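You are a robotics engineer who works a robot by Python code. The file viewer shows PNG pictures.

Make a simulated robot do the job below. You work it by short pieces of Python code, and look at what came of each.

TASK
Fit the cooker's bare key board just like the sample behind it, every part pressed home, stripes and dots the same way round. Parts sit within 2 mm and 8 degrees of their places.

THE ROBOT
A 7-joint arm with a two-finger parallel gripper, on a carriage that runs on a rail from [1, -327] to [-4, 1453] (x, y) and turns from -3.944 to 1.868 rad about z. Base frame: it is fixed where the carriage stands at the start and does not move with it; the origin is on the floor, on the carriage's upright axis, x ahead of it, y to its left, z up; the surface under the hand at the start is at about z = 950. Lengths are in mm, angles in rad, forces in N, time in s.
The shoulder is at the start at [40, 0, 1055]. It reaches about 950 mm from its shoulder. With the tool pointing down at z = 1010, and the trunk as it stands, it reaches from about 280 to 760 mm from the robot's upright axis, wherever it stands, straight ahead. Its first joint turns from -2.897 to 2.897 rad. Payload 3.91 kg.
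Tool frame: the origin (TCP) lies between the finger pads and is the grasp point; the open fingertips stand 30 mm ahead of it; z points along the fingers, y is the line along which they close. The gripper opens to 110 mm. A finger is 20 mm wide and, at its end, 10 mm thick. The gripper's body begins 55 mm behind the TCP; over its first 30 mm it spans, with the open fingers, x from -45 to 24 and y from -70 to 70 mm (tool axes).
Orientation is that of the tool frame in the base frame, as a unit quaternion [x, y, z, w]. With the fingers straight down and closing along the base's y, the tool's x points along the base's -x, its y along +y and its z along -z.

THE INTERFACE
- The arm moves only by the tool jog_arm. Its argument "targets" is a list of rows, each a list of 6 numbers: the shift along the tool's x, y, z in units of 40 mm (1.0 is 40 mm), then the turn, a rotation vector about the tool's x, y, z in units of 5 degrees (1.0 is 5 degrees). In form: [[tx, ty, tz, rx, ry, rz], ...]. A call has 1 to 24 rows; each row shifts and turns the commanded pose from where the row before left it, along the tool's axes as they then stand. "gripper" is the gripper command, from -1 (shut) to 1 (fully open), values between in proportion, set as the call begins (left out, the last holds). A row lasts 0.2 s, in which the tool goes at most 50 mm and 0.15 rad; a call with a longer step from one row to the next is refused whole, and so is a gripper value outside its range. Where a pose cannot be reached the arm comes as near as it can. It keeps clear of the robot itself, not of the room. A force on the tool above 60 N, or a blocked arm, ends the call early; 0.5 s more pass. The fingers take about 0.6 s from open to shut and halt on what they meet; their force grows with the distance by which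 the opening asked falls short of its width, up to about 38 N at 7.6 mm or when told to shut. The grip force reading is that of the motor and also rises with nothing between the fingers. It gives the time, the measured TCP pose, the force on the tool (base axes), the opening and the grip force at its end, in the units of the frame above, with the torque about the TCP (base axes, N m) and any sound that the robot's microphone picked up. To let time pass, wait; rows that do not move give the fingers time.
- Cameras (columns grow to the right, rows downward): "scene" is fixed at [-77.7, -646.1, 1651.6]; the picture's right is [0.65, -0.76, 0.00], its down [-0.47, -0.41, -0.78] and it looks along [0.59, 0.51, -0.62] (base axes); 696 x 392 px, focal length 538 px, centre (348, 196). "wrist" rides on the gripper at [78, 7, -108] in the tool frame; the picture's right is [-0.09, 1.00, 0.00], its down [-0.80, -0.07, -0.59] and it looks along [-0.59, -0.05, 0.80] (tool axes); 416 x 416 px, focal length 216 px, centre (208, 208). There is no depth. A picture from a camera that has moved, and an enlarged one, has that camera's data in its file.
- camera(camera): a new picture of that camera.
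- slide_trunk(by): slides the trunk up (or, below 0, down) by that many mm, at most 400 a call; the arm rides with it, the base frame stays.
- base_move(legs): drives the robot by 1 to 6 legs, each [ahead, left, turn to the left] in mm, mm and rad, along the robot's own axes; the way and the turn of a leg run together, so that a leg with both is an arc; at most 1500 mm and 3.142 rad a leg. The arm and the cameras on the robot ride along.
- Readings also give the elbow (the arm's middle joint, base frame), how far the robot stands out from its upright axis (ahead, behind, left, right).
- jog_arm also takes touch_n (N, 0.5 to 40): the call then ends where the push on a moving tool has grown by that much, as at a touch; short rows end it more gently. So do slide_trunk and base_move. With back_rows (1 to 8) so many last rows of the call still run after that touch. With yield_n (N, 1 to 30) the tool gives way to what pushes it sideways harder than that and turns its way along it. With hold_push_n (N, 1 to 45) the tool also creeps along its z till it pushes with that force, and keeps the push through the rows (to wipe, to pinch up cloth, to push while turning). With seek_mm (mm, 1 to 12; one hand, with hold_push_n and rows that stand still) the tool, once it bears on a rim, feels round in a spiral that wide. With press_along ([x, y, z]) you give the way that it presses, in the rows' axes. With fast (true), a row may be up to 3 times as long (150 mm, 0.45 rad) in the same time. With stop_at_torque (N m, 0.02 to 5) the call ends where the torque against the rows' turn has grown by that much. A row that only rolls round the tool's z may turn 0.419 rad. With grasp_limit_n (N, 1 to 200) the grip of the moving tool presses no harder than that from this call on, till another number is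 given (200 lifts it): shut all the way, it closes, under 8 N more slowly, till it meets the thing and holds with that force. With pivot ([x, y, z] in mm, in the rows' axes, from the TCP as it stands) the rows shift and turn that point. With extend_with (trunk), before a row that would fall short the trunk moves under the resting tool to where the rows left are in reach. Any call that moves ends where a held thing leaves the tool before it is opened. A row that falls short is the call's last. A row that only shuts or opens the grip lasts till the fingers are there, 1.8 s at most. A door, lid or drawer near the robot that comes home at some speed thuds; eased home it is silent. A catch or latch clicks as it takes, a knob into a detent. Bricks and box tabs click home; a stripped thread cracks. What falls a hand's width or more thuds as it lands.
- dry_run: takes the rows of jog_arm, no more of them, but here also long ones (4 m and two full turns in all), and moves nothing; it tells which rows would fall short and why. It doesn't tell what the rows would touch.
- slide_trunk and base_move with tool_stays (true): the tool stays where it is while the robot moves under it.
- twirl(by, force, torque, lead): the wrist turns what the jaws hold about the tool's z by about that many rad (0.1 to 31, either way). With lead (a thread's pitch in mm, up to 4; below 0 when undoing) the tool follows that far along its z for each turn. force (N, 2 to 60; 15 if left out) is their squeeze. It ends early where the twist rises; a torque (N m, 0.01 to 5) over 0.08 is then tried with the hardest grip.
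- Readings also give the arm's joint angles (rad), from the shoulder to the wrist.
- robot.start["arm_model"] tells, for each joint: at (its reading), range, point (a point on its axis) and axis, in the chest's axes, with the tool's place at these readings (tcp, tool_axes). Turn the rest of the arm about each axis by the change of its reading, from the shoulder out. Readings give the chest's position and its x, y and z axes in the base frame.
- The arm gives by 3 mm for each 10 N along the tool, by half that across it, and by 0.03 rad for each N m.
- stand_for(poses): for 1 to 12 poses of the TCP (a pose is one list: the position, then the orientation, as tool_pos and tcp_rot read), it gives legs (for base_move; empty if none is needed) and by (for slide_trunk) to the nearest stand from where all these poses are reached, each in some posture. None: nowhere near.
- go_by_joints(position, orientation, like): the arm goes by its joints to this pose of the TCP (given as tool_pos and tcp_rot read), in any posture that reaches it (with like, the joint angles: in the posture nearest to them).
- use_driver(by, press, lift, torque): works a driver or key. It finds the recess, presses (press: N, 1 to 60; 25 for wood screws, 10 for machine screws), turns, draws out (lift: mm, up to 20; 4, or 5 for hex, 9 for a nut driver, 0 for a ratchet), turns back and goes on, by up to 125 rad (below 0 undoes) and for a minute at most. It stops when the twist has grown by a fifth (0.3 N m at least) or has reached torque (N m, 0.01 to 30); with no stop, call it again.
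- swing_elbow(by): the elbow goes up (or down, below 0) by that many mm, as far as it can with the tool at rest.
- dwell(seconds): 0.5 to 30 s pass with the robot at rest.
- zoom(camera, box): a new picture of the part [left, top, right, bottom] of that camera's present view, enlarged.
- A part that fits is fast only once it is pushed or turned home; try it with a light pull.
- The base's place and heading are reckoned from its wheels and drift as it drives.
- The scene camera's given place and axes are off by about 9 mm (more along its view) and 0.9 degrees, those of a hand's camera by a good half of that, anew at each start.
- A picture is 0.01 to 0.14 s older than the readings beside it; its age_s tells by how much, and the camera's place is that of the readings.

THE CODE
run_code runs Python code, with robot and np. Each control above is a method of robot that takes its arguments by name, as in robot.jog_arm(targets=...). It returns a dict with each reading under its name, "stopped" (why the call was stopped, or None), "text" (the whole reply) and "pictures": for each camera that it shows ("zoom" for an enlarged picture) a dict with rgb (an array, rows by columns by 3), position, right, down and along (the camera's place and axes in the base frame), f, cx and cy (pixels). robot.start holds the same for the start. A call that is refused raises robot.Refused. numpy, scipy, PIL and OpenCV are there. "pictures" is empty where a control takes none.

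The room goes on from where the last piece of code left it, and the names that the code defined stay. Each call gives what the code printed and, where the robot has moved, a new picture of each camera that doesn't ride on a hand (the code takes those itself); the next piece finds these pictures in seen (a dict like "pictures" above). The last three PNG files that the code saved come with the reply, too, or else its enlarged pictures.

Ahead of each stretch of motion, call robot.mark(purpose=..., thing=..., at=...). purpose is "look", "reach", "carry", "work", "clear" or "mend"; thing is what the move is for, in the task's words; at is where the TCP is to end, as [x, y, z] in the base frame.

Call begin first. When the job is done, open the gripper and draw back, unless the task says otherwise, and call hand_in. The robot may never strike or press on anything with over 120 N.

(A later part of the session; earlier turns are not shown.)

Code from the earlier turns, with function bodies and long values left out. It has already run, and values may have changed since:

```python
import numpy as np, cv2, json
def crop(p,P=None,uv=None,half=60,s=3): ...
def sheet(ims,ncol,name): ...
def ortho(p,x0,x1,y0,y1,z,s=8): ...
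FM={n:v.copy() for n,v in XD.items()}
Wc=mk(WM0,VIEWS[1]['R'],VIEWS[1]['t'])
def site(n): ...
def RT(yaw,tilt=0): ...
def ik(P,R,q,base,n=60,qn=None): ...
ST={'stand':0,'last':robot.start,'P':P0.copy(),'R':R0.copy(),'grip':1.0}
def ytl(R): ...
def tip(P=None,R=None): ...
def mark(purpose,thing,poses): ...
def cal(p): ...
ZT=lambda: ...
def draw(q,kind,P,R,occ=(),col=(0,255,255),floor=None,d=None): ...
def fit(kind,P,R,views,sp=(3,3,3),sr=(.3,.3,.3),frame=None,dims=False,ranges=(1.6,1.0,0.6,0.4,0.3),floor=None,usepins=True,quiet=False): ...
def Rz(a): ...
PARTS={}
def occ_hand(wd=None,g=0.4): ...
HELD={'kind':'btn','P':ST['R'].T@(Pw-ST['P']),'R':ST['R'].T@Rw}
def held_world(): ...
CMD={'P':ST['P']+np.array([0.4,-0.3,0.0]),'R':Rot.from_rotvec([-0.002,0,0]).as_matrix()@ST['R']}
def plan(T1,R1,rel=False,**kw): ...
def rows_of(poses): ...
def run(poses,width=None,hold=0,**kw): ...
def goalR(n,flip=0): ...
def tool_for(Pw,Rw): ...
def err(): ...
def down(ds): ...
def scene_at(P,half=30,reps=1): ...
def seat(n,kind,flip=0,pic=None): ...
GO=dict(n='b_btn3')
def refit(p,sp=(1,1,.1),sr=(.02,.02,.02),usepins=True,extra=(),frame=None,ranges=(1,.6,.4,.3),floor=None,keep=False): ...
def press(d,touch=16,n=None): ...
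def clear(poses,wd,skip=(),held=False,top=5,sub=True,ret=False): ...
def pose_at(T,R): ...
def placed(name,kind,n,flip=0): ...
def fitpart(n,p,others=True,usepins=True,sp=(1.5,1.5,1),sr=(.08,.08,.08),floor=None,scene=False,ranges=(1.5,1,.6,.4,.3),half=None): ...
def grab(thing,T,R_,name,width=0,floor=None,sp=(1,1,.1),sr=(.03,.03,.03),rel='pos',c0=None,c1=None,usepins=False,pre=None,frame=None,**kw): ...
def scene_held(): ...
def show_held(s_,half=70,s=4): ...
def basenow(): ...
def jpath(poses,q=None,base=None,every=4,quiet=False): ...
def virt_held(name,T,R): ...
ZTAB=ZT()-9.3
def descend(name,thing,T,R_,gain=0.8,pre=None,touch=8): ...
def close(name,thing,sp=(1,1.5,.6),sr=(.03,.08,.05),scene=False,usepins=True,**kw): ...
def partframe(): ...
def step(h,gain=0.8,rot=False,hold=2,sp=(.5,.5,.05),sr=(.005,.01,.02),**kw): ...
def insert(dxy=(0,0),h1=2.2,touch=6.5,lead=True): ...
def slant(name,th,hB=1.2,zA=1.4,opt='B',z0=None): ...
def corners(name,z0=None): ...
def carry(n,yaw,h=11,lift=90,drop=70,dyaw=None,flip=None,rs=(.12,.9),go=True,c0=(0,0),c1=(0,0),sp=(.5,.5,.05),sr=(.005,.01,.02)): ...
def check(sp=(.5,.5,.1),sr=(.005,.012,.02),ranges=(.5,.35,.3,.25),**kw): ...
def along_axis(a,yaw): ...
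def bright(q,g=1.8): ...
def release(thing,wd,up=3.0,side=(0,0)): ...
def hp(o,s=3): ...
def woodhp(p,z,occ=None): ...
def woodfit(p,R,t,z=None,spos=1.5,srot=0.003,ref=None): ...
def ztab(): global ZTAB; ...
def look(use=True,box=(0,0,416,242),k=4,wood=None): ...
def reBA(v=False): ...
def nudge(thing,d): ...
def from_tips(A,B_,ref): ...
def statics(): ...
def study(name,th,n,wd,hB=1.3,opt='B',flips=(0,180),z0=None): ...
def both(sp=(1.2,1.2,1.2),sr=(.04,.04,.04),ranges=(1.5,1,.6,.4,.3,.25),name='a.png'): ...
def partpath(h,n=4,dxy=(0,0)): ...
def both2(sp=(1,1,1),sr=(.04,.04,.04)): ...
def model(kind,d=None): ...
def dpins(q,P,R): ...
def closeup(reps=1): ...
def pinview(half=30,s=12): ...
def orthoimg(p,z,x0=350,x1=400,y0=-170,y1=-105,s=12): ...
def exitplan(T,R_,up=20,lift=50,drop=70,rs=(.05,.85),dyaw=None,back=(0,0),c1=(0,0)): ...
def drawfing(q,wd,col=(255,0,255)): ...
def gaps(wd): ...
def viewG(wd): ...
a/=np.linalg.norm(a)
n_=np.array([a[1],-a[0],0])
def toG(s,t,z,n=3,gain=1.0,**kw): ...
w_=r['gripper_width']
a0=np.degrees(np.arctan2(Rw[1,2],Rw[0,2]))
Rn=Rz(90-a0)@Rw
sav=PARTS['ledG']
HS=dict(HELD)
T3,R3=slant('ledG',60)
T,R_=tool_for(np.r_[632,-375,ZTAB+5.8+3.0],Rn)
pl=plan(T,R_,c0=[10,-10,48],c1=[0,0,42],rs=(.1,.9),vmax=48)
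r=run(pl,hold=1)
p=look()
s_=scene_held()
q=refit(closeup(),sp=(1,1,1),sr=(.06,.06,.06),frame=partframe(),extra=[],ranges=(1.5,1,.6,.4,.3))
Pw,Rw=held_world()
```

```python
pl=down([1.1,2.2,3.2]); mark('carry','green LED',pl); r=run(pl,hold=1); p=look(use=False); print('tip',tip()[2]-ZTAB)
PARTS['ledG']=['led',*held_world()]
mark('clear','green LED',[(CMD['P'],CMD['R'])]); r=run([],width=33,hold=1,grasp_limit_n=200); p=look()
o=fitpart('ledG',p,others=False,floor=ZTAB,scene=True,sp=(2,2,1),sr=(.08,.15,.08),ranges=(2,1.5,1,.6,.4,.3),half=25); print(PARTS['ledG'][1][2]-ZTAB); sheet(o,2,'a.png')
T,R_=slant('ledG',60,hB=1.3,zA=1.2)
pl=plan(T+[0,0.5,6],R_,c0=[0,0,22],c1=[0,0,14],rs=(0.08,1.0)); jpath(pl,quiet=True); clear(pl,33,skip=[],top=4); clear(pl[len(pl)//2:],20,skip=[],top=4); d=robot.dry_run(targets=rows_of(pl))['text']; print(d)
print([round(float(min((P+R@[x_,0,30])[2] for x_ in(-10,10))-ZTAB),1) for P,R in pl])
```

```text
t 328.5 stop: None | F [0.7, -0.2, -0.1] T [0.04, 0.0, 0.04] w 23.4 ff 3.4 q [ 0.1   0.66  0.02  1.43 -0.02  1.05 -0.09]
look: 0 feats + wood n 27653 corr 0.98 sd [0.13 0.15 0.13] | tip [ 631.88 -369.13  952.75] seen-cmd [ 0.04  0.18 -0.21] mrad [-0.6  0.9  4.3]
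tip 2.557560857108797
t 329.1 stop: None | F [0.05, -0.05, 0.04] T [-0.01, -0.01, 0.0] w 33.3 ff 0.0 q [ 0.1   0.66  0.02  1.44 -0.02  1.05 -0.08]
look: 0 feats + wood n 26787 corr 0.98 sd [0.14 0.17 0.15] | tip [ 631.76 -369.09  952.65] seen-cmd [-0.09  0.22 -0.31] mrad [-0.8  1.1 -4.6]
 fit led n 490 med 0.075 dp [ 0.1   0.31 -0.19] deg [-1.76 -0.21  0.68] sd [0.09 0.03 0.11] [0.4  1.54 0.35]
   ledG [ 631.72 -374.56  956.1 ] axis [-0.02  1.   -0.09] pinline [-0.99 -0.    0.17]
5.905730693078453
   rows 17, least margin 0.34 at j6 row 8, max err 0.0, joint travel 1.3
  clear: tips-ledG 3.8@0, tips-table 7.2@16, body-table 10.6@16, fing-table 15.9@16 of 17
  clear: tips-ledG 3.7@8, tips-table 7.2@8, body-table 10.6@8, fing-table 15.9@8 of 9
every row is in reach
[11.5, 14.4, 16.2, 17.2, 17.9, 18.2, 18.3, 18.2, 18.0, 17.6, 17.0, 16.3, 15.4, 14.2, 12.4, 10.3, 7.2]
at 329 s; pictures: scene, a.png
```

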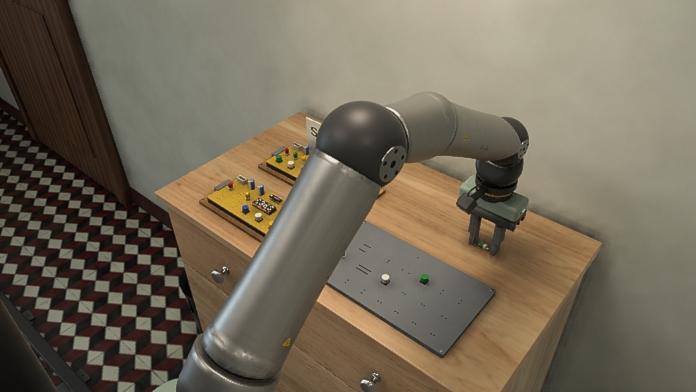

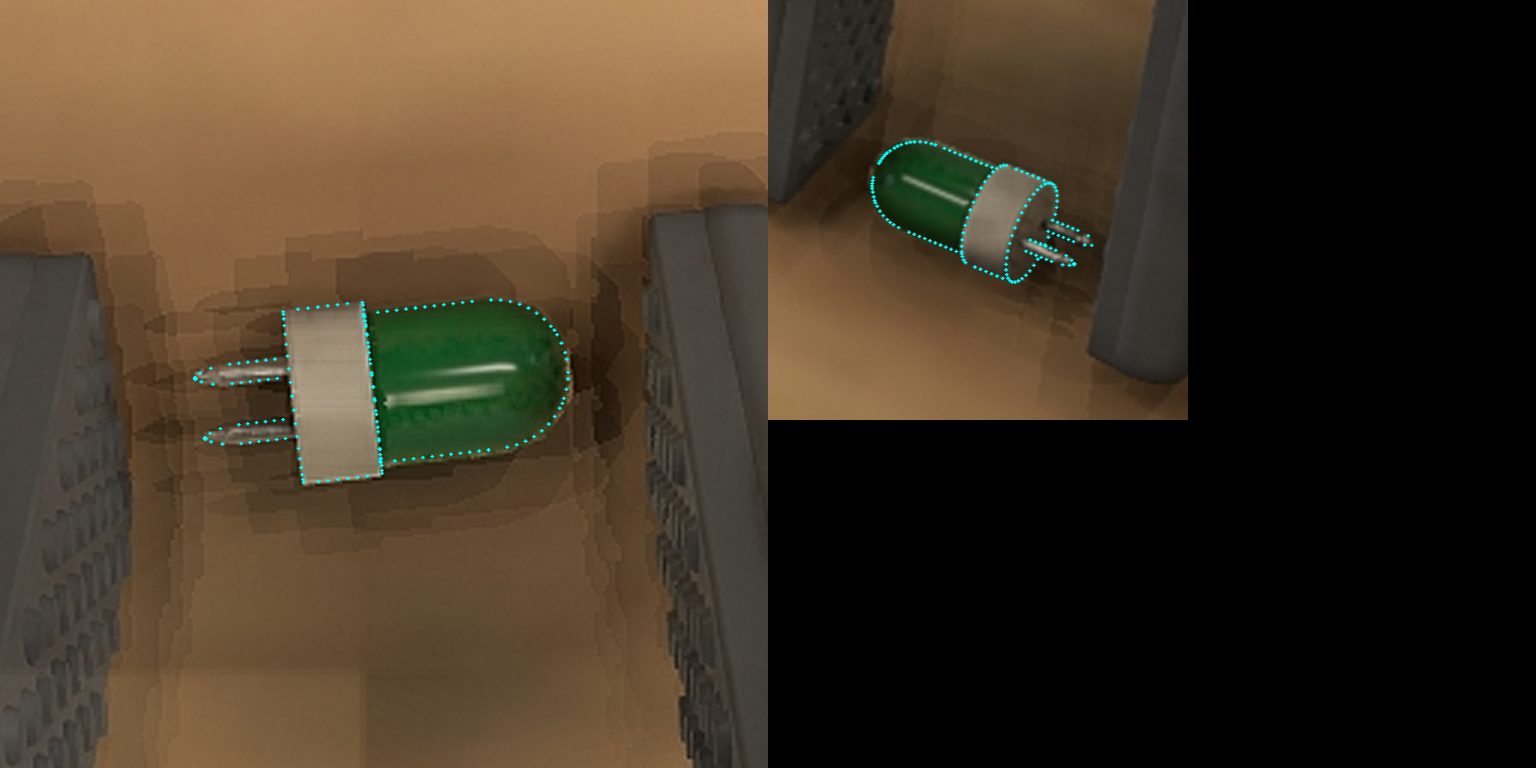

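```python
print(clear(pl,20,skip=['ledG'],top=8,ret=True)[3:])
mark('reach','green LED',pl); r=run(pl[:3])
if not r['stopped']: r=run(pl[3:],width=20,hold=2)
p=look(); reBA(); p=cal(p)
o=fitpart('ledG',p,others=False,floor=ZTAB,scene=True,sp=(1,1,.5),sr=(.05,.1,.08)); corners('ledG'); print(PARTS['ledG'][1][2]-ZTAB); sheet(o,2,'a.png')
```

```text
[(('body', 'tray'), (np.float64(22.413759103632866), 16.0)), (('wrist', 'wall'), (np.float64(22.755541599807543), 8.0)), (('wrist', 'sign'), (np.float64(30.984044490278364), 16.0)), (('wrist', 'table'), (np.float64(34.47804396936101), 16.0)), (('wrist', 'sbackR'), (np.float64(40.02119036145524), 16.0))]
t 330.1 stop: None | F [0.6, -0.2, 0.3] T [0.01, 0.0, -0.02] w 33.3 ff 0.0 q [ 0.1   0.74  0.05  1.26 -0.08  1.3  -0.26]
t 333.4 stop: None | F [-0.23, -0.28, -0.31] T [0.04, 0.01, 0.01] w 20.3 ff 0.0 q [-0.32  0.86 -0.08  1.43 -1.03  1.42 -0.84]
look: 0 feats + wood n 42106 corr 0.99 sd [0.05 0.06 0.06] | tip [ 631.05 -367.38  966.79] seen-cmd [-0.55 -0.02  0.34] mrad [ 3.4 -3.4 -2.6]
 fit led n 436 med 0.067 dp [0.05 0.12 0.01] deg [ 0.87 -0.04  0.48] sd [0.04 0.04 0.05] [0.4  1.63 0.32]
   ledG [ 631.77 -374.45  956.11] axis [-0.03  1.   -0.07] pinline [-0.99 -0.01  0.17]
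   low corner 7.55 over surface, board-side corner h 1.41, sideways -0.46
5.9184594728710636
at 333 s; pictures: scene, a.png
```

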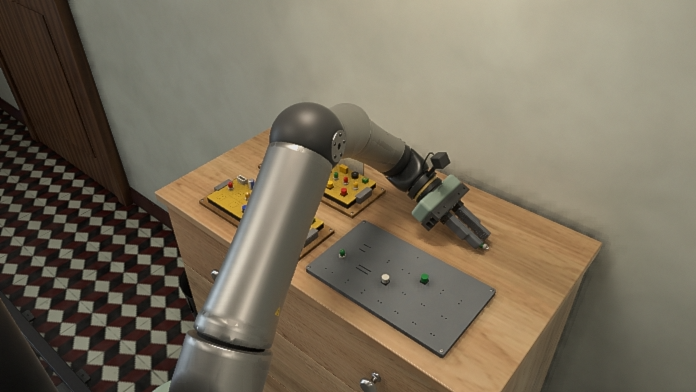

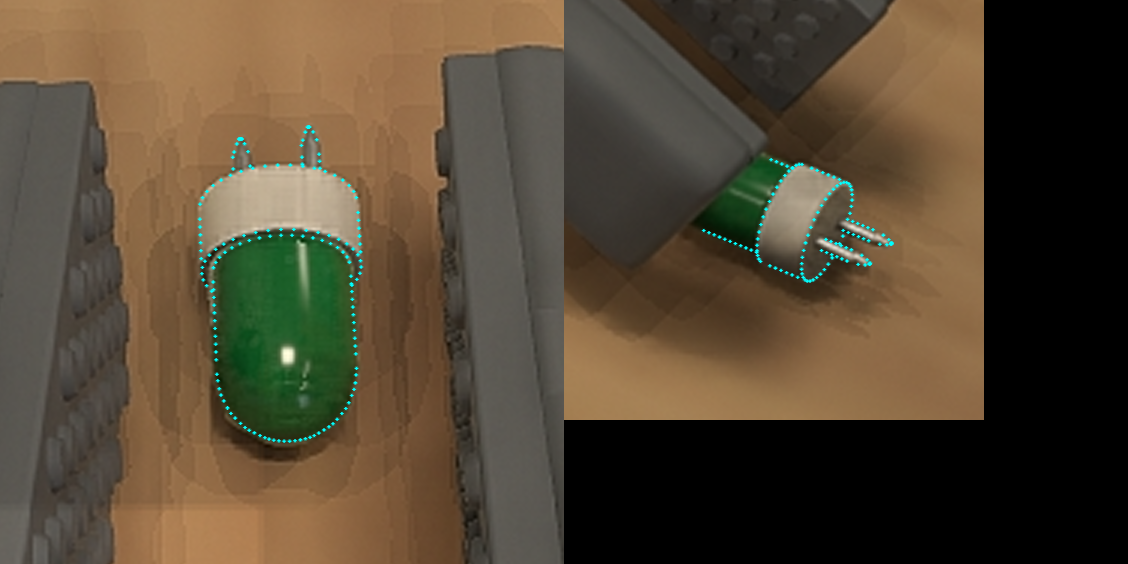

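```python
T,R_=slant('ledG',60,hB=1.4,zA=1.25)
p=descend('ledG','green LED',T,R_,pre=15)
o=fitpart('ledG',p,others=False,floor=ZTAB,scene=True,sp=(1,1,.5),sr=(.05,.1,.08)); corners('ledG'); sheet(o,2,'a.png')
```

```text
clear: tips-table 1.0@2, body-table 5.8@2, fing-table 10.1@2 of 3
t 334.6 stop: None | F [-0.13, 0.26, -0.03] T [0.05, -0.01, -0.02] w 15.2 ff 0.1 q [-0.32  0.86 -0.08  1.44 -1.03  1.4  -0.84]
look: 0 feats + wood n 42569 corr 0.99 sd [0.05 0.06 0.06] | tip [ 631.64 -367.52  960.57] seen-cmd [-0.3   0.19  0.34] mrad [ 1.6 -4.1 -2. ]
   low corner 1.38 over surface, board-side corner h 1.58, sideways 0.09
 fit led n 436 med 0.068 dp [ 0.04 -0.03 -0.03] deg [-0.05 -0.09 -0.66] sd [0.04 0.04 0.05] [0.42 1.64 0.32]
   ledG [ 631.81 -374.47  956.08] axis [-0.02  1.   -0.07] pinline [-0.99 -0.    0.17]
   low corner 1.38 over surface, board-side corner h 1.59, sideways -0.08
at 335 s; pictures: scene, a.png
```

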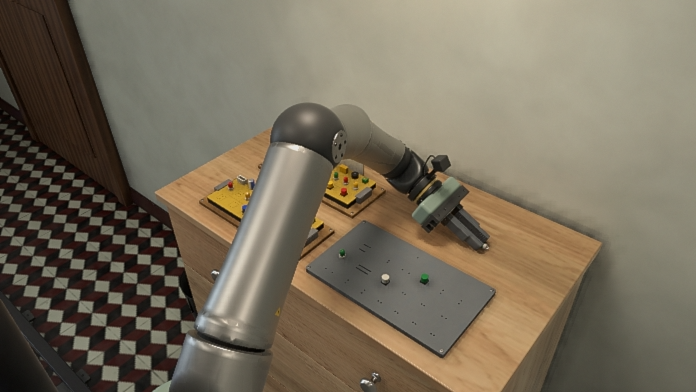

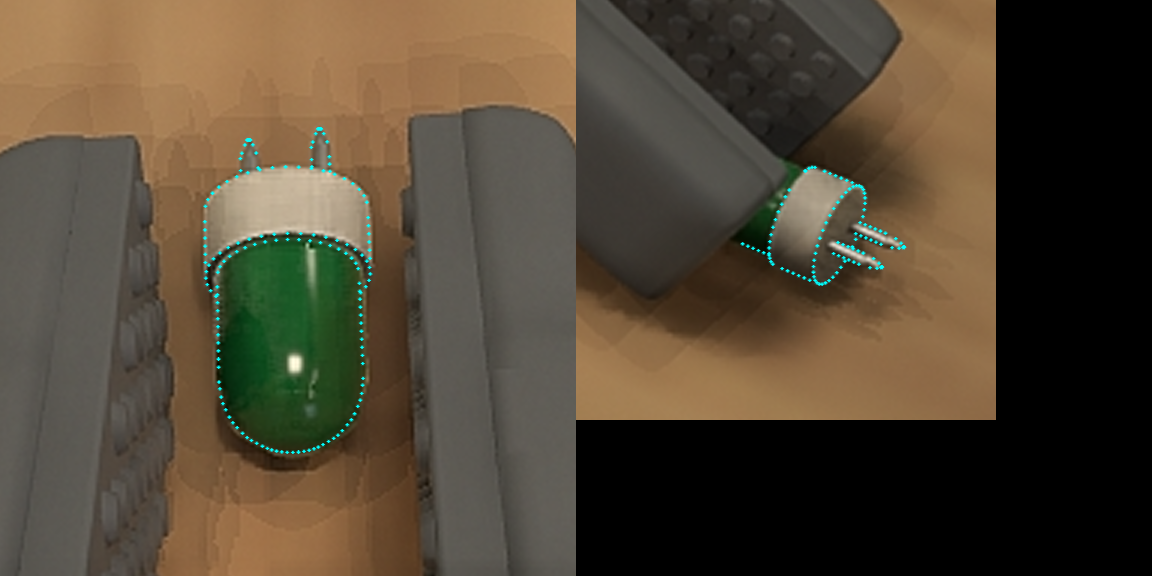

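```python
o=close('ledG','green LED',sp=(1,1,1),sr=(.15,.06,.06),scene=True); sheet(o,2,'a.png')
carry('b_led2',-9,h=11.5,lift=85,drop=100,go=False)
```

```text
t 335.6 stop: None | F [-0.26, -0.03, 0.06] T [0.04, 0.01, 0.0] w 8.6 ff 38.4 q [-0.32  0.86 -0.08  1.44 -1.03  1.4  -0.84]
look: 0 feats + wood n 42831 corr 0.99 sd [0.05 0.06 0.06] | tip [ 631.59 -367.5   960.65] seen-cmd [-0.29  0.18  0.36] mrad [ 1.3 -3.3 -1.7]
 fit led n 290 med 0.056 dp [-0.44  0.3   1.4 ] deg [-0.55 -0.35 -2.97] sd [0.04 0.06 0.07] [1.7  0.44 0.44]
 held at [ 0.38  0.51 37.95] axis [-0.5  -0.06 -0.87] pinline [ 0.11  0.99 -0.13]
   low corner 1.47 over surface, board-side corner h 2.15, sideways -0.14
  to [428.14  88.3  992.76] [ -9.1 -29.8  -3.5]
  clear: tips-board 1.1@0, tips-ledR2 2.1@0, tips-ledY1 3.4@0, fing-ledR2 13.6@0 of 1
   rows 22, least margin 0.32 at j6 row 6, max err 0.0, joint travel 2.9
  path: [('part-board', np.float64(5.5), 20.0), ('tips-ledR2', np.float64(6.2), 20.0), ('tips-ledY1', np.float64(8.1), 20.0), ('part-ledY1', np.float64(11.9), 18.5), ('tips-board', np.float64(12.8), 20.0)]
NOT RUN every row is in reach
at 336 s; pictures: scene, a.png
```

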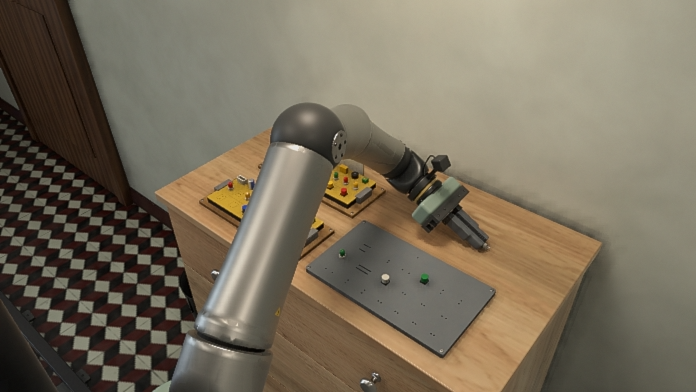

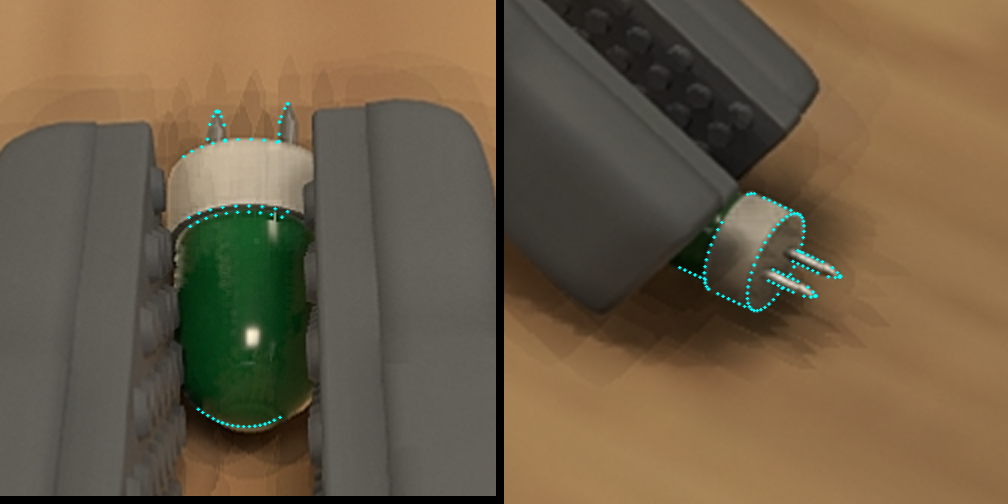

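```python
q=carry('b_led2',-9,h=11.5,lift=85,drop=100,sp=(.3,.3,.05))
if q: sheet([q,pinview()],2,'a.png')
```

```text
to [428.14  88.3  992.76] [ -9.1 -29.8  -3.5]
  clear: tips-board 1.1@0, tips-ledR2 2.1@0, tips-ledY1 3.4@0, fing-ledR2 13.6@0 of 1
   rows 22, least margin 0.32 at j6 row 6, max err 0.0, joint travel 2.9
  path: [('part-board', np.float64(5.5), 20.0), ('tips-ledR2', np.float64(6.2), 20.0), ('tips-ledY1', np.float64(8.1), 20.0), ('part-ledY1', np.float64(11.9), 18.5), ('tips-board', np.float64(12.8), 20.0)]
t 340.5 stop: None | F [0.31, 0.08, -0.02] T [0.02, 0.02, 0.0] w 8.6 ff 38.5 q [-1.07  0.46 -0.08  1.74 -0.62  0.87  1.53]
look: 25 feats rms 0.021 sd [0.08 0.03 0.1 ] | tip [427.97  88.47 992.88] seen-cmd [-0.17  0.17  0.12] mrad [-0.4  4.1  2.2]
it 2 HE t [  83.21    7.77 -117.48] sd [0.09 0.09 0.16] rot mrad [10.33 -2.14 -7.07] sd [0.24 0.24 0.33] z [960.13 974.14] [0.16 0.16] scale 1.0003 [0.03 0.08 0.01 0.  ]
 fit led n 109 med 0.034 dp [-0.01 -0.   -0.  ] deg [-0.01 -0.14  0.85] sd [0.06 0.07 0.05] [0.29 0.41 0.5 ]
  pin tips - holes [-0.23  0.09  5.61] base h 11.61 tilt/yaw deg [-0.89  0.24  0.13]
at 341 s; pictures: scene, a.png
```

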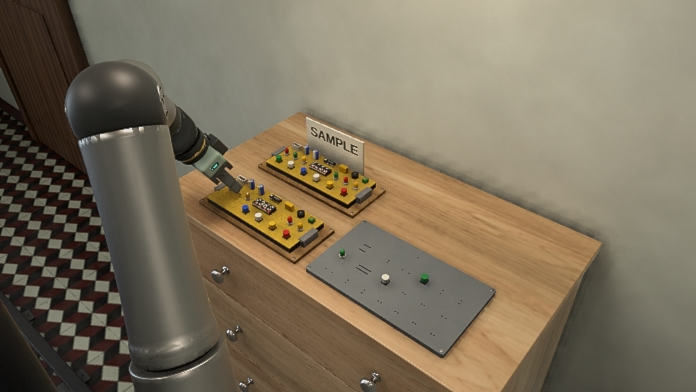

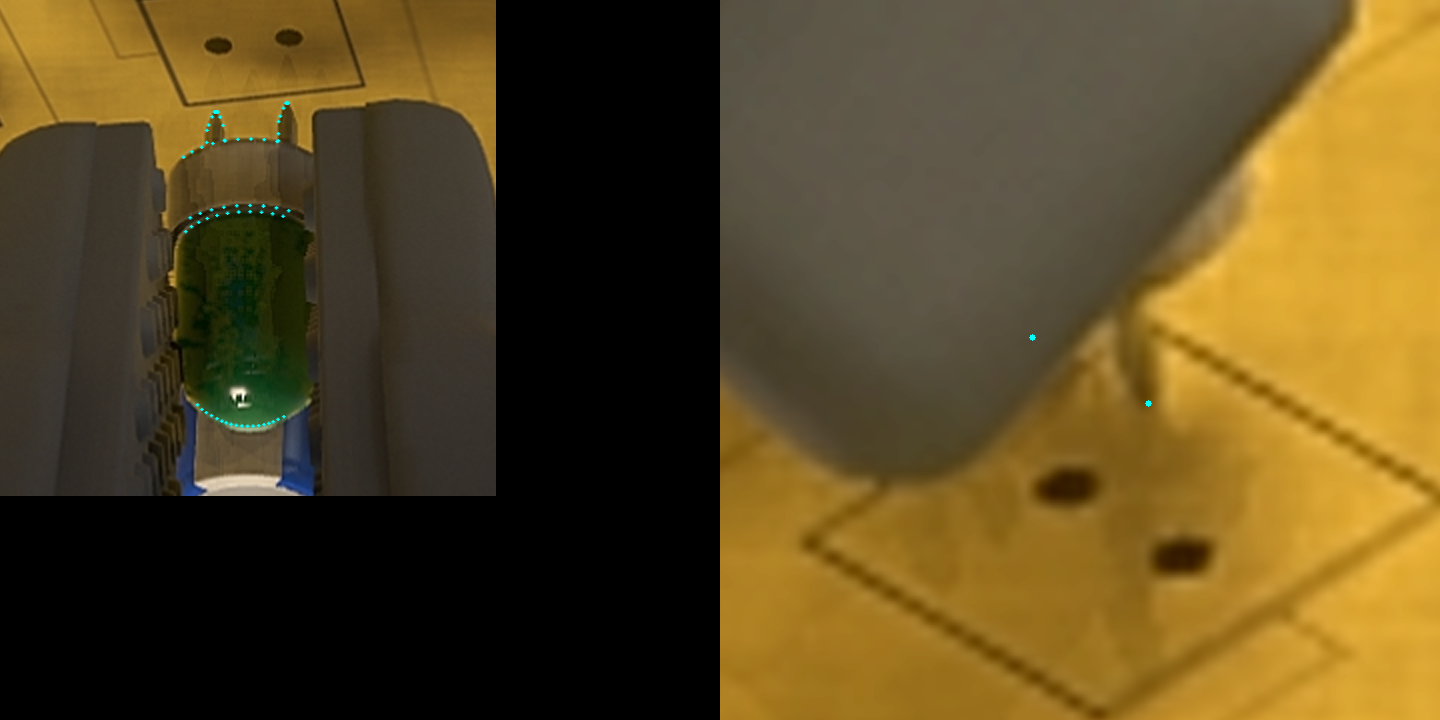

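```python
q=step(7.1,sp=(.2,.2,.05),hold=2); sheet([q,pinview()],2,'a.png')
```

```text
t 341.2 stop: None | F [0.49, 0.24, -0.09] T [-0.01, 0.04, 0.0] w 8.6 ff 38.3 q [-1.07  0.47 -0.08  1.75 -0.62  0.86  1.54]
look: 20 feats rms 0.021 sd [0.09 0.04 0.11] | tip [428.04  88.28 988.73] seen-cmd [-0.23  0.    0.44] mrad [-0.7  3.6  1.6]
 fit led n 108 med 0.033 dp [-0.02  0.01 -0.  ] deg [-0.   -0.13  0.89] sd [0.06 0.07 0.05] [0.29 0.41 0.53]
  pin tips - holes [-0.15 -0.12  1.44] base h 7.44 tilt/yaw deg [-0.94  0.27  0.12]
at 341 s; pictures: scene, a.png
```

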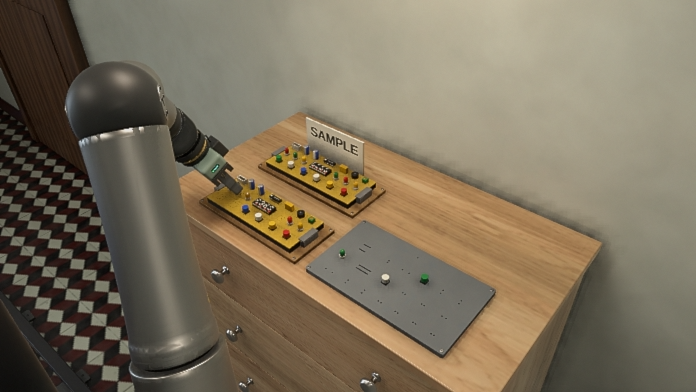

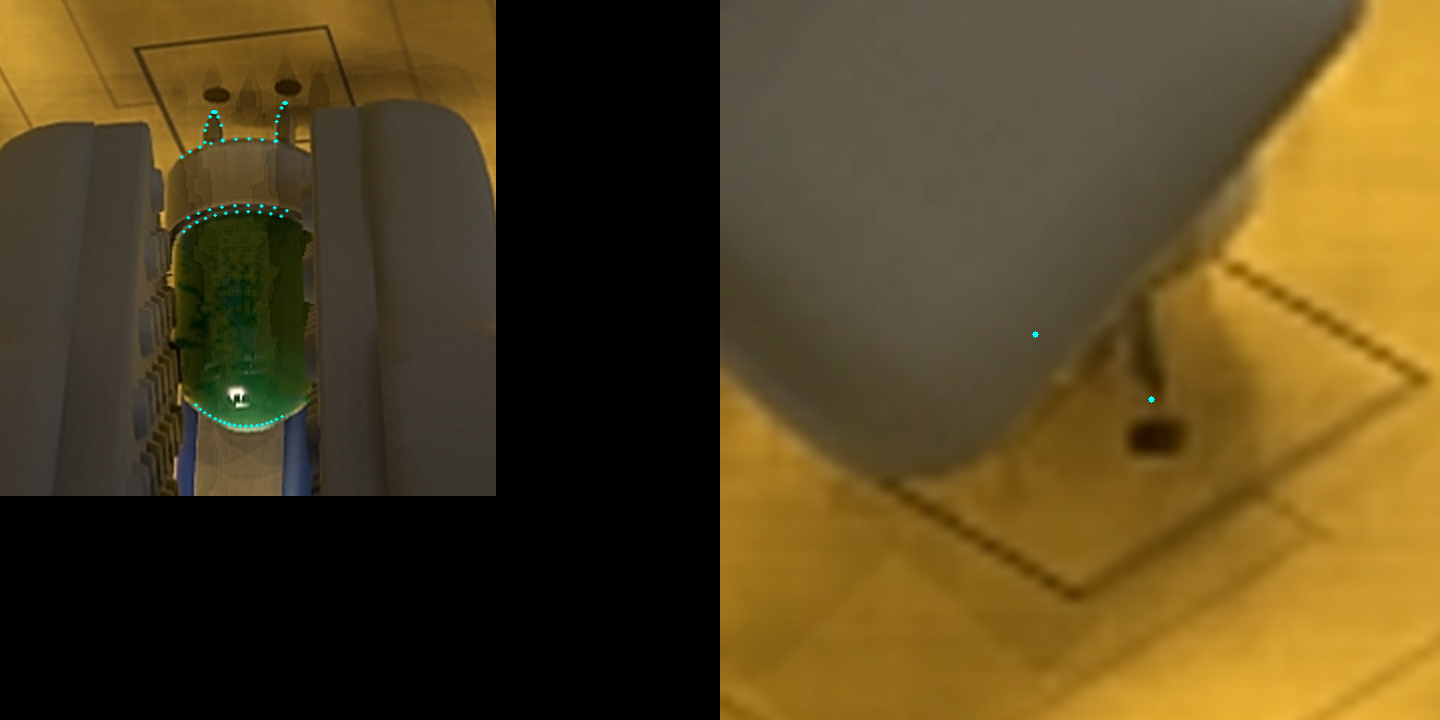

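```python
r=insert(dxy=(-0.08,-0.1),h1=2.2,touch=9,lead=False)
p=look(use=False); e=err()
if not r['stopped'] and e[2]<-0.9: r=press(-e[2]*-1+6+3.6,touch=14)
q=check(sp=(.3,.3,.3),sr=(.01,.03,.02)); sheet([q],1,'a.png')
```

```text
t 342.7 stop: None | F [-1.0, -1.3, 5.0] T [-0.08, 0.0, -0.02] w 8.6 ff 38.6 q [-1.07  0.47 -0.08  1.75 -0.62  0.86  1.54]
look: 19 feats rms 0.023 sd [0.11 0.04 0.13] | tip [428.18  88.72 985.31] seen-cmd [-0.12  0.43  2.17] mrad [-1.8  1.7  1.2]
  pin tips - holes [-0.    0.31 -1.97] base h 4.02 tilt/yaw deg [-1.02  0.2   0.11]
t 344.5 stop: None | F [-0.36, -1.44, 11.18] T [-0.09, -0.21, 0.03] w 8.6 ff 38.4 q [-1.08  0.48 -0.09  1.76 -0.64  0.84  1.56]
   > heard: snap
look: 17 feats rms 0.022 sd [0.12 0.04 0.14] | tip [428.13  88.88 980.98] seen-cmd [-0.17  0.59  5.47] mrad [-0.2 -5.8  2. ]
 fit led n 59 med 0.058 dp [ 0.02 -0.02  0.02] deg [-0.   -0.1  -0.02] sd [0.2  0.21 0.27] [0.57 1.42 0.93]
  pin tips - holes [ 0.04  0.57 -6.24] base h -0.24 tilt/yaw deg [-0.02 -0.34  0.16]
at 345 s; pictures: scene, a.png
```

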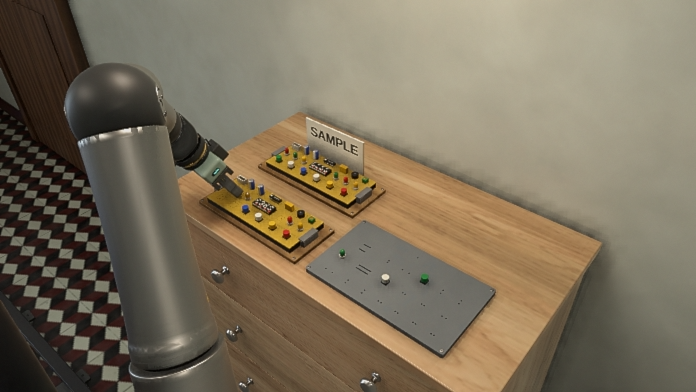

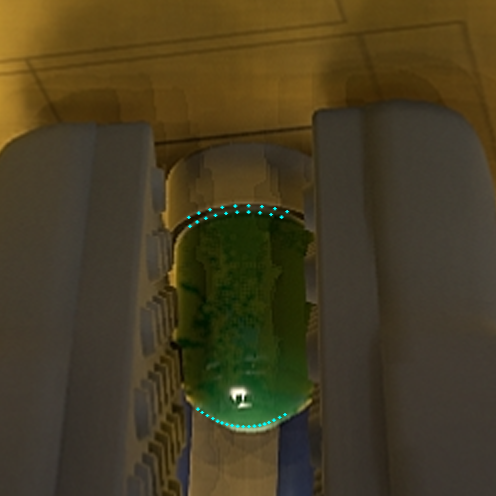

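```python
placed('ledG','led','b_led2',GO['flip']); HS=dict(HELD)
print({k:v.round(1) for k,v in FM.items() if k.startswith('t_')})
ims=[]
for n in ('ledT','btnW2','btnG'):
    k,P_,R0_=PARTS[n]; s_=scene_at(P_+[0,0,6],reps=2)
    P2,R2,_=fit(k,P_,R0_,[(s_,()),(Wc,())],sp=(1,1,1),sr=(.03,.03,.05),floor=ZT()-.2,usepins=False,ranges=(1.5,1,.6,.4,.3)); print(n,P2,P2[2]-ZT(),R2[:,2],R2[:,1]); PARTS[n]=[k,P2,R2]
    ims.append(draw(crop(s_,P2+[0,0,6],half=60,s=4),k,P2,R2,floor=ZT()-.2))
sheet(ims,3,'a.png')
P_=PARTS['ledT'][1]
for tl in (0,-18):
    virt_held('ledT',np.r_[P_[:2],ZT()+6.7],RT(0,tl)); T2,R2=tool_for(site('b_led4'),goalR('b_led4',0)@Rz(0)); print(np.round(ytl(R2)))
    T2,R2=tool_for(site('b_led4'),PARTS['ledT'][2]); clear([pose_at(T2,R2)],15,skip=['ledT'],top=5)
HELD.clear(); HELD.update(HS)
```

```text
{'t_icSa': array([ 434.3, -235.7,  960.1]), 't_icSb': array([ 442.8, -235.7,  960.1]), 't_dispSa': array([ 475. , -203.6,  960.1]), 't_dispSb': array([ 490. , -203.5,  960.1])}
 fit led n 433 med 0.061 dp [-0.02 -0.    0.02] deg [-0.13  0.22 -0.48] sd [0.07 0.06 0.1 ] [0.39 0.42 2.41]
ledT [ 438.7  -186.19  960.15] 0.021994856648348104 [ 0.01 -0.    1.  ] [-0.02  1.    0.  ]
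 fit btn n 491 med 0.063 dp [-0.02  0.    0.02] deg [-0.03  0.12 -0.21] sd [0.06 0.05 0.08] [0.31 0.34 0.57]
btnW2 [ 438.8  -284.44  960.45] 0.32155438755626164 [-0.02 -0.01  1.  ] [-1.   -0.   -0.02]
 fit btn n 511 med 0.090 dp [-0.02  0.03  0.06] deg [ 0.13 -0.02  0.37] sd [0.07 0.05 0.08] [0.32 0.37 0.58]
btnG [ 483.02 -335.43  960.33] 0.19604118241318247 [-0.01 -0.01  1.  ] [-1.   -0.01 -0.01]
[179.  -0.  -0.]
  clear: tips-ledR1 4.0@0, tips-disp 4.6@0, tips-board 6.7@0, tips-buzz 12.2@0, tips-btnY 14.6@0 of 1
[179. -18.  -0.]
  clear: tips-board 3.6@0, tips-ledR1 4.0@0, tips-disp 4.6@0, tips-btnY 11.1@0, tips-btnW1 11.9@0 of 1
at 345 s; pictures: a.png
```

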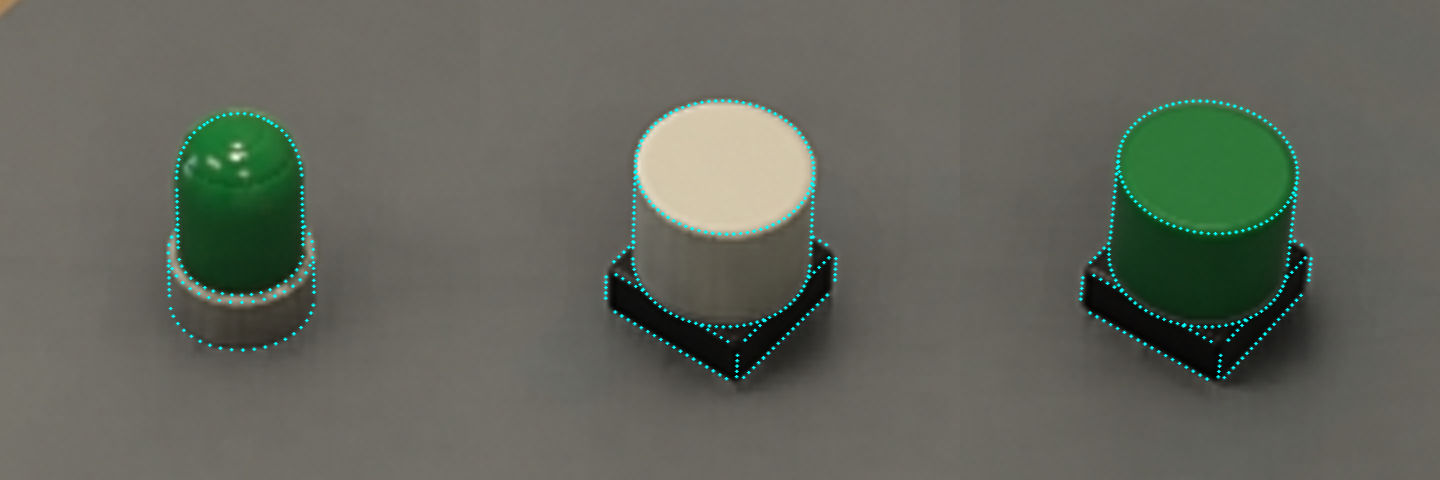

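```python
release('green LED',13.5,up=5.3,side=(0,-0.4))
P_=PARTS['ledT'][1]; Tg=np.r_[P_[:2],ZT()+6.7]; Rg=RT(0,-18)
pl=exitplan(Tg+[0,0,19],Rg,up=19,lift=45,drop=55,back=(-2,0.3)); jpath(pl,quiet=True); l1=clear(pl[2:],18,skip=[],ret=True,top=3); l2=clear([(CMD['P']+[0,0,1],CMD['R'])]+pl[:2],13.5,skip=['ledG'],ret=True,top=3); print(l1,l2); d=robot.dry_run(targets=rows_of(pl))['text']; print(d)
if 'every row' in d and l1[0][1][0]>3 and l2[0][1][0]>1:
    mark('reach','green LED',pl); r=run(pl[:2])
    if not r['stopped']: r=run(pl[2:],width=18,hold=2)
    p=look(); reBA(); p=cal(p)
    o=fitpart('ledT',p,others=True,floor=ZT()-.2,usepins=False,sp=(1,1,.2),sr=(.01,.01,.001)); sheet(o+[seat('b_led2','led',0)],2,'a.png')
```

```text
t 345.2 stop: None | F [-0.3, 0.2, -0.3] T [-0.01, -0.01, -0.02] w 13.4 ff 0.1 q [-1.08  0.48 -0.09  1.76 -0.64  0.84  1.56]
   rows 10, least margin 0.30 at j4 row 9, max err 0.0, joint travel 1.1
[(('tips', 'ledT'), (np.float64(6.844150790419879), 7.0)), (('tips', 'tray'), (np.float64(22.60983005625053), 7.0)), (('tips', 'ledY1'), (np.float64(26.693111764901897), 0.0))] [(('tips', 'board'), (np.float64(1.698028492735375), 0.0)), (('tips', 'ledR2'), (np.float64(3.4529372192468752), 0.0)), (('tips', 'ledY1'), (np.float64(4.008774668365886), 0.0))]
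every row is in reach
t 346.1 stop: None | F [0.4, 0.1, -0.3] T [0.01, -0.01, 0.04] w 13.4 ff 0.0 q [-1.06  0.41 -0.08  1.76 -0.61  0.89  1.5 ]
t 348.2 stop: None | F [0.15, -0.34, -0.04] T [-0.02, -0.04, 0.02] w 17.4 ff 0.2 q [-0.56  0.08 -0.18  2.26 -0.21  0.52  0.55]
look: 27 feats rms 0.018 sd [0.03 0.03 0.03] | tip [ 439.17 -186.64  985.19] seen-cmd [ 0.47 -0.45 -0.65] mrad [-0.5 -1.3 -5.7]
it 1 HE t [  83.2     7.75 -117.45] sd [0.09 0.09 0.16] rot mrad [10.38 -2.16 -7.11] sd [0.24 0.24 0.33] z [960.1  974.11] [0.16 0.16] scale 1.0003 [0.06 0.04 0.   0.  ]
 fit led n 642 med 0.063 dp [ 0.03  0.02 -0.01] deg [-0.   -0.04 -0.  ] sd [0.06 0.04 0.06] [0.26 0.31 0.06]
   ledT [ 438.74 -186.18  960.12] axis [ 0.01 -0.    1.  ] pinline [-0.02  1.    0.  ]
 fit led n 212 med 0.077 dp [-0.16  0.11  0.34] deg [ 0.03 -1.06  0.07] sd [0.1  0.13 0.16] [0.74 0.6  1.7 ]
at 348 s; pictures: scene, a.png
```

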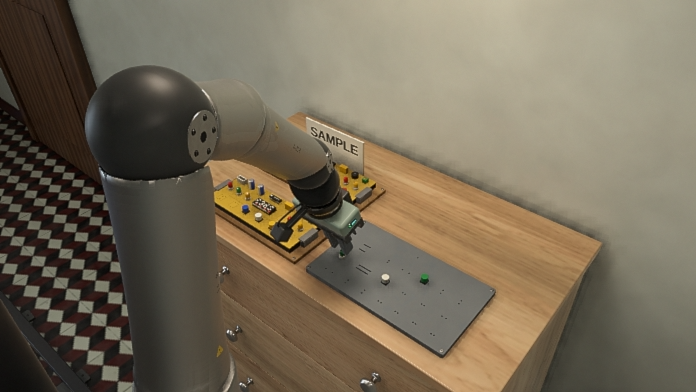

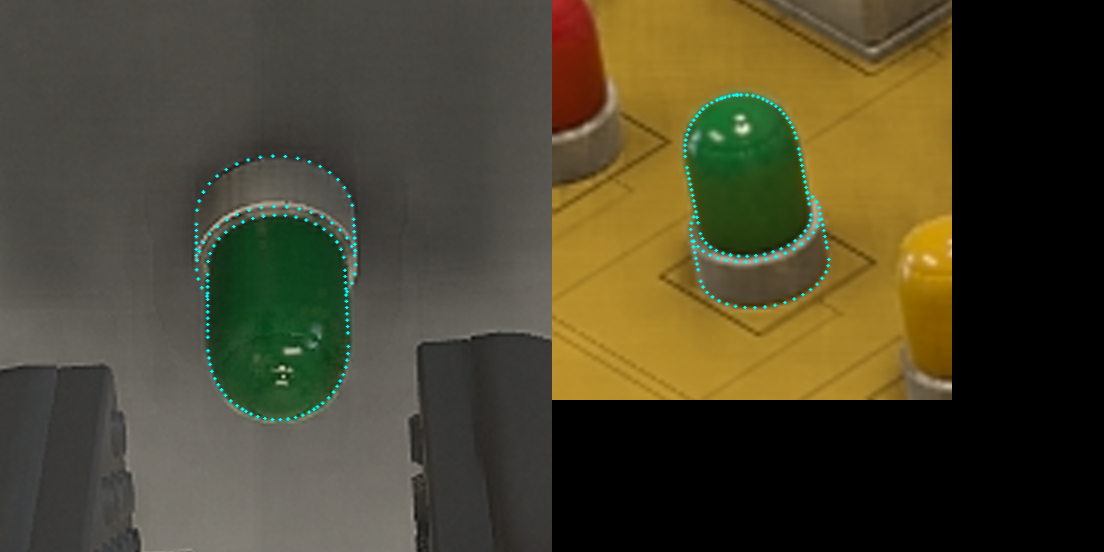

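```python
P_=PARTS['ledT'][1]; PARTS['ledT']=['led',np.r_[P_[:2],ZT()+0.03],Rz(0.3)]
q=grab('green LED',np.r_[P_[:2],ZT()+6.8],RT(0,-18),'ledT',floor=ZT()-.1,sp=(1,1,.1),sr=(.02,.02,.001),pre=15.5)
s_=scene_held(); sheet([q,show_held(s_)],2,'a.png')
```

```text
clear: tips-tray 4.2@3, tips-table 14.2@3, fing-tray 29.0@3 of 4
t 349.3 stop: None | F [-0.2, 0.1, 0.3] T [-0.01, 0.0, -0.01] w 15.7 ff 0.1 q [-0.56  0.11 -0.18  2.29 -0.22  0.46  0.56]
t 350.3 stop: None | F [0.6, -0.58, 1.99] T [-0.05, -0.02, -0.02] w 9.1 ff 38.7 q [-0.56  0.11 -0.18  2.29 -0.22  0.46  0.56]
look: 21 feats rms 0.017 sd [0.03 0.04 0.03] | tip [ 438.6  -185.8   967.48] seen-cmd [0.24 0.02 0.06] mrad [-1.7 -1.5 -0.2]
 fit led n 81 med 0.056 dp [0.41 0.42 0.01] deg [ 0.03 -0.2  -0.  ] sd [0.18 0.19 0.1 ] [0.98 0.91 0.06]
 held at [ 1.76  0.06 37.14] axis [-0.31 -0.   -0.95] pinline [ 0.  1. -0.]
at 350 s; pictures: scene, a.png
```

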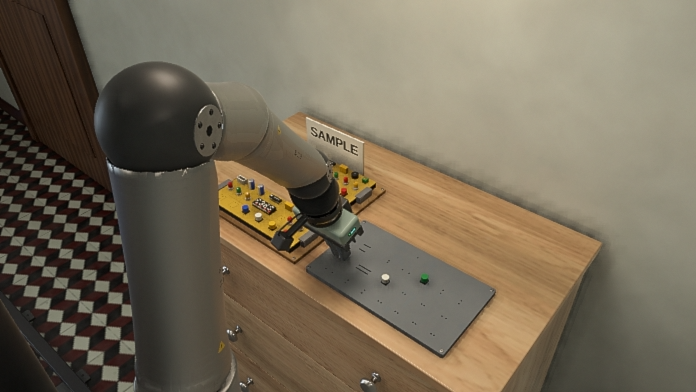

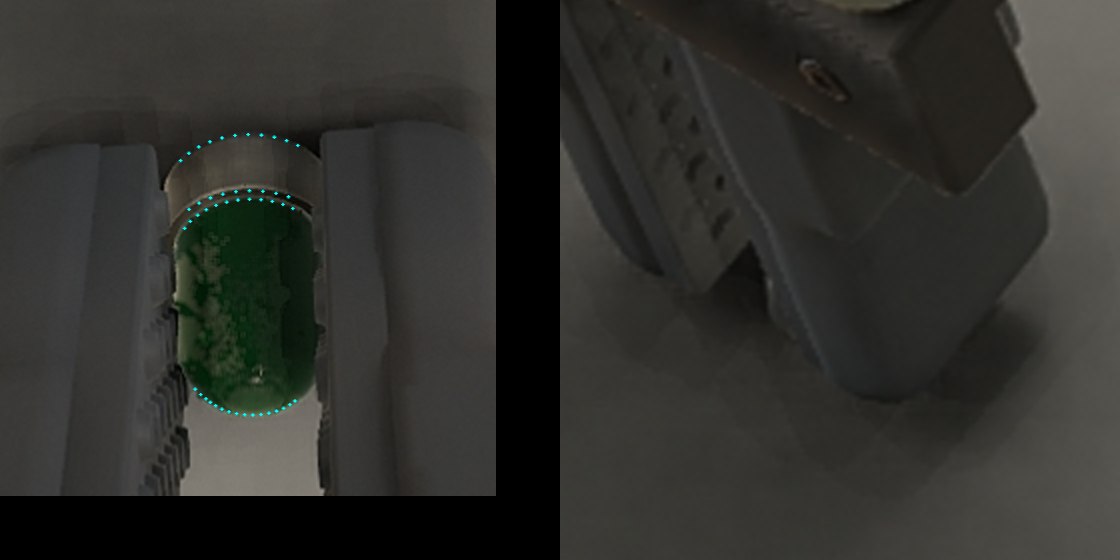

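```python
pl=[(CMD['P']+[0,0,z],CMD['R']) for z in(3,8,14)]; mark('carry','green LED',pl); r=run(pl,hold=1); p=look()
q=refit(closeup(reps=2),sp=(.4,.4,.1),sr=(.02,.02,.2),frame=partframe(),ranges=(1,.6,.4,.3,.25),keep=True); print(HELD['P'],HELD['R'][:,2],HELD['R'][:,1]); sheet([bright(q),pinview()],2,'a.png')
```

```text
t 351.9 stop: stopped in row 4: the held thing left the tool; the commanded pose is now the measured one | F [-0.8, -0.9, 0.3] T [-0.02, 0.03, -0.02] w 0.0 ff 29.7 q [-0.56  0.08 -0.18  2.27 -0.21  0.51  0.55]
   > stopped in row 4: the held thing left the tool; the commanded pose is now the measured one
look: 25 feats rms 0.018 sd [0.03 0.04 0.03] | tip [ 438.43 -185.85  981.56] seen-cmd [ 1.19  0.31 -0.74] mrad [-0.8  1.5 -0.4]
numpy/_core/fromnumeric.py:3860: RuntimeWarning: Mean of empty slice.
  return _methods._mean(a, axis=axis, dtype=dtype,
numpy/_core/_methods.py:144: RuntimeWarning: invalid value encountered in scalar divide
  ret = ret.dtype.type(ret / rcount)
 fit led n 0 med nan dp [0. 0. 0.] deg [0. 0. 0.] sd [0.4 0.4 0.1] [ 1.15  1.15 11.46]
[ 1.76  0.06 37.14] [-0.31 -0.   -0.95] [ 0.  1. -0.]
at 352 s; pictures: scene, a.png
```

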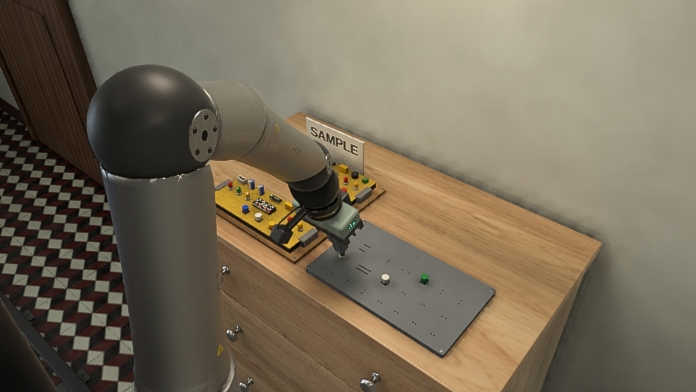

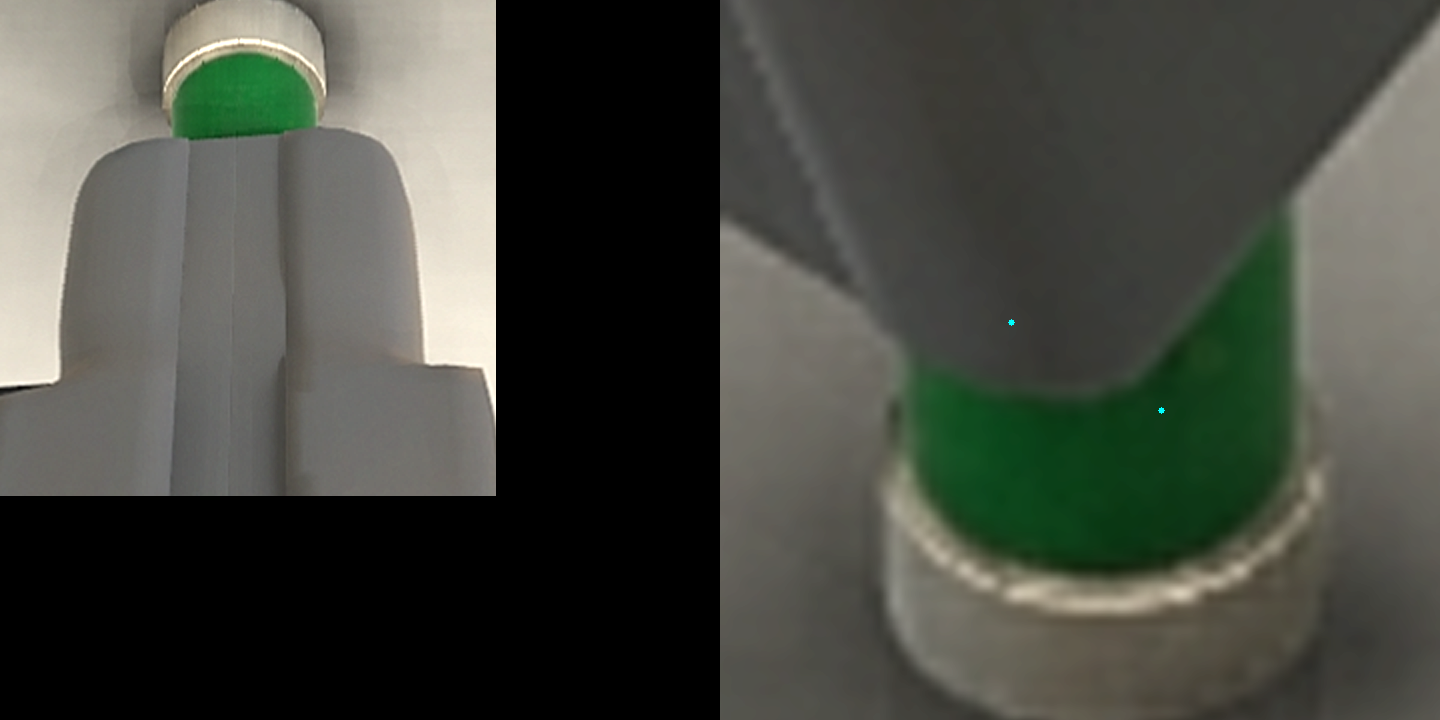

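```python
print(ST['last']['text'][:600])
T_={k:v for k,v in FM.items() if abs(v[2]-ZT())<1}
print({k:tuple(v[:2].round(1)) for k,v in T_.items()}.__repr__().replace('np.float64',''))
k,P_,R0_=PARTS['ledT']; s_=scene_at(P_+[0,0,6],reps=3)
P2,R2,_=fit(k,P_,R0_,[(p,occ_hand()),(s_,occ_hand())],sp=(1,1,1),sr=(.05,.05,.001),floor=ZT()-.2,usepins=False,ranges=(1.5,1,.6,.4,.3)); print(P2,P2[2]-ZT(),R2[:,2])
o=ortho(Wc,370,552,-445,-145,ZT(),4)
sheet([o,],1,'a.png'); sheet([bright(draw(crop(p,P2+[0,0,3],half=100,s=4),k,P2,R2,occ_hand(),floor=ZT()-.2),1.5),draw(crop(s_,P2+[0,0,3],half=50,s=8),k,P2,R2,occ_hand(),floor=ZT()-.2)],2,'b.png')
```

```text
clock: 351.9
tool_pos: [427.8, -186.2, 1010.8]
tcp_rot: [0.0, 0.987, 0.0, 0.158]
ft_force: [-0.8, -0.9, 0.3]
torque: [-0.02, 0.03, -0.02]
gripper_width: 0.0
finger_force: 29.7
joint angles: [-0.559, 0.08, -0.18, 2.272, -0.211, 0.506, 0.55]
elbow: [103.3, -286.4, 1433.4]
joints allow a turn about the tool's z of: [2.443, -3.665]
trunk travel left (down, up): [-501.0, 89.0]
robot x, y, heading: [-2.0, -317.4, -0.001]
stands out: [452.0, 209.0, 1980.0, 221.0]
chest position: [1.8, -316.2, 1055.8]
chest axes: [[1.0, -0.0019, 0.0001], [0.0019, 1.0, 0.0], [-0.0001, 0.0, 1.0]]
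stopped in row 4: the h
{'t1a': ((398.0), (-182.7)), 't1b': ((398.0), (-197.7)), 't2a': ((398.4), (-300.3)), 't2b': ((398.4), (-306.3)), 't3a': ((398.5), (-335.6)), 't3b': ((398.5), (-340.6)), 't4a': ((398.6), (-370.5)), 't4b': ((398.6), (-375.5)), 't5a': ((398.7), (-405.4)), 't5b': ((398.7), (-410.4)), 't6a': ((438.8), (-321.4)), 't6b': ((438.8), (-326.4)), 't7a': ((439.0), (-360.0)), 't7b': ((439.0), (-365.0)), 't8a': ((439.1), (-399.7)), 't8b': ((439.1), (-407.3)), 't9a': ((480.1), (-257.8)), 't9b': ((485.1), (-257.8)), 't10': ((482.8), (-303.5)), 't11a': ((479.1), (-407.1)), 't11b': ((487.1), (-407.1)), 't12a': ((524.3), (-293.4)), 't12b': ((524.4), (-298.4)), 't_icSa': ((434.4), (-235.7)), 't_icSb': ((442.8), (-235.7)), 't_dispSa': ((475.0), (-203.6)), 't_dispSb': ((490.0), (-203.5))}
 fit led n 272 med 0.065 dp [0.61 0.29 0.25] deg [ 1.14 -0.31 -0.  ] sd [0.11 0.07 0.1 ] [0.75 0.92 0.06]
[ 439.35 -185.89  960.39] 0.2842776296837428 [-0.01 -0.02  1.  ]
at 352 s; pictures: a.png, b.png
```

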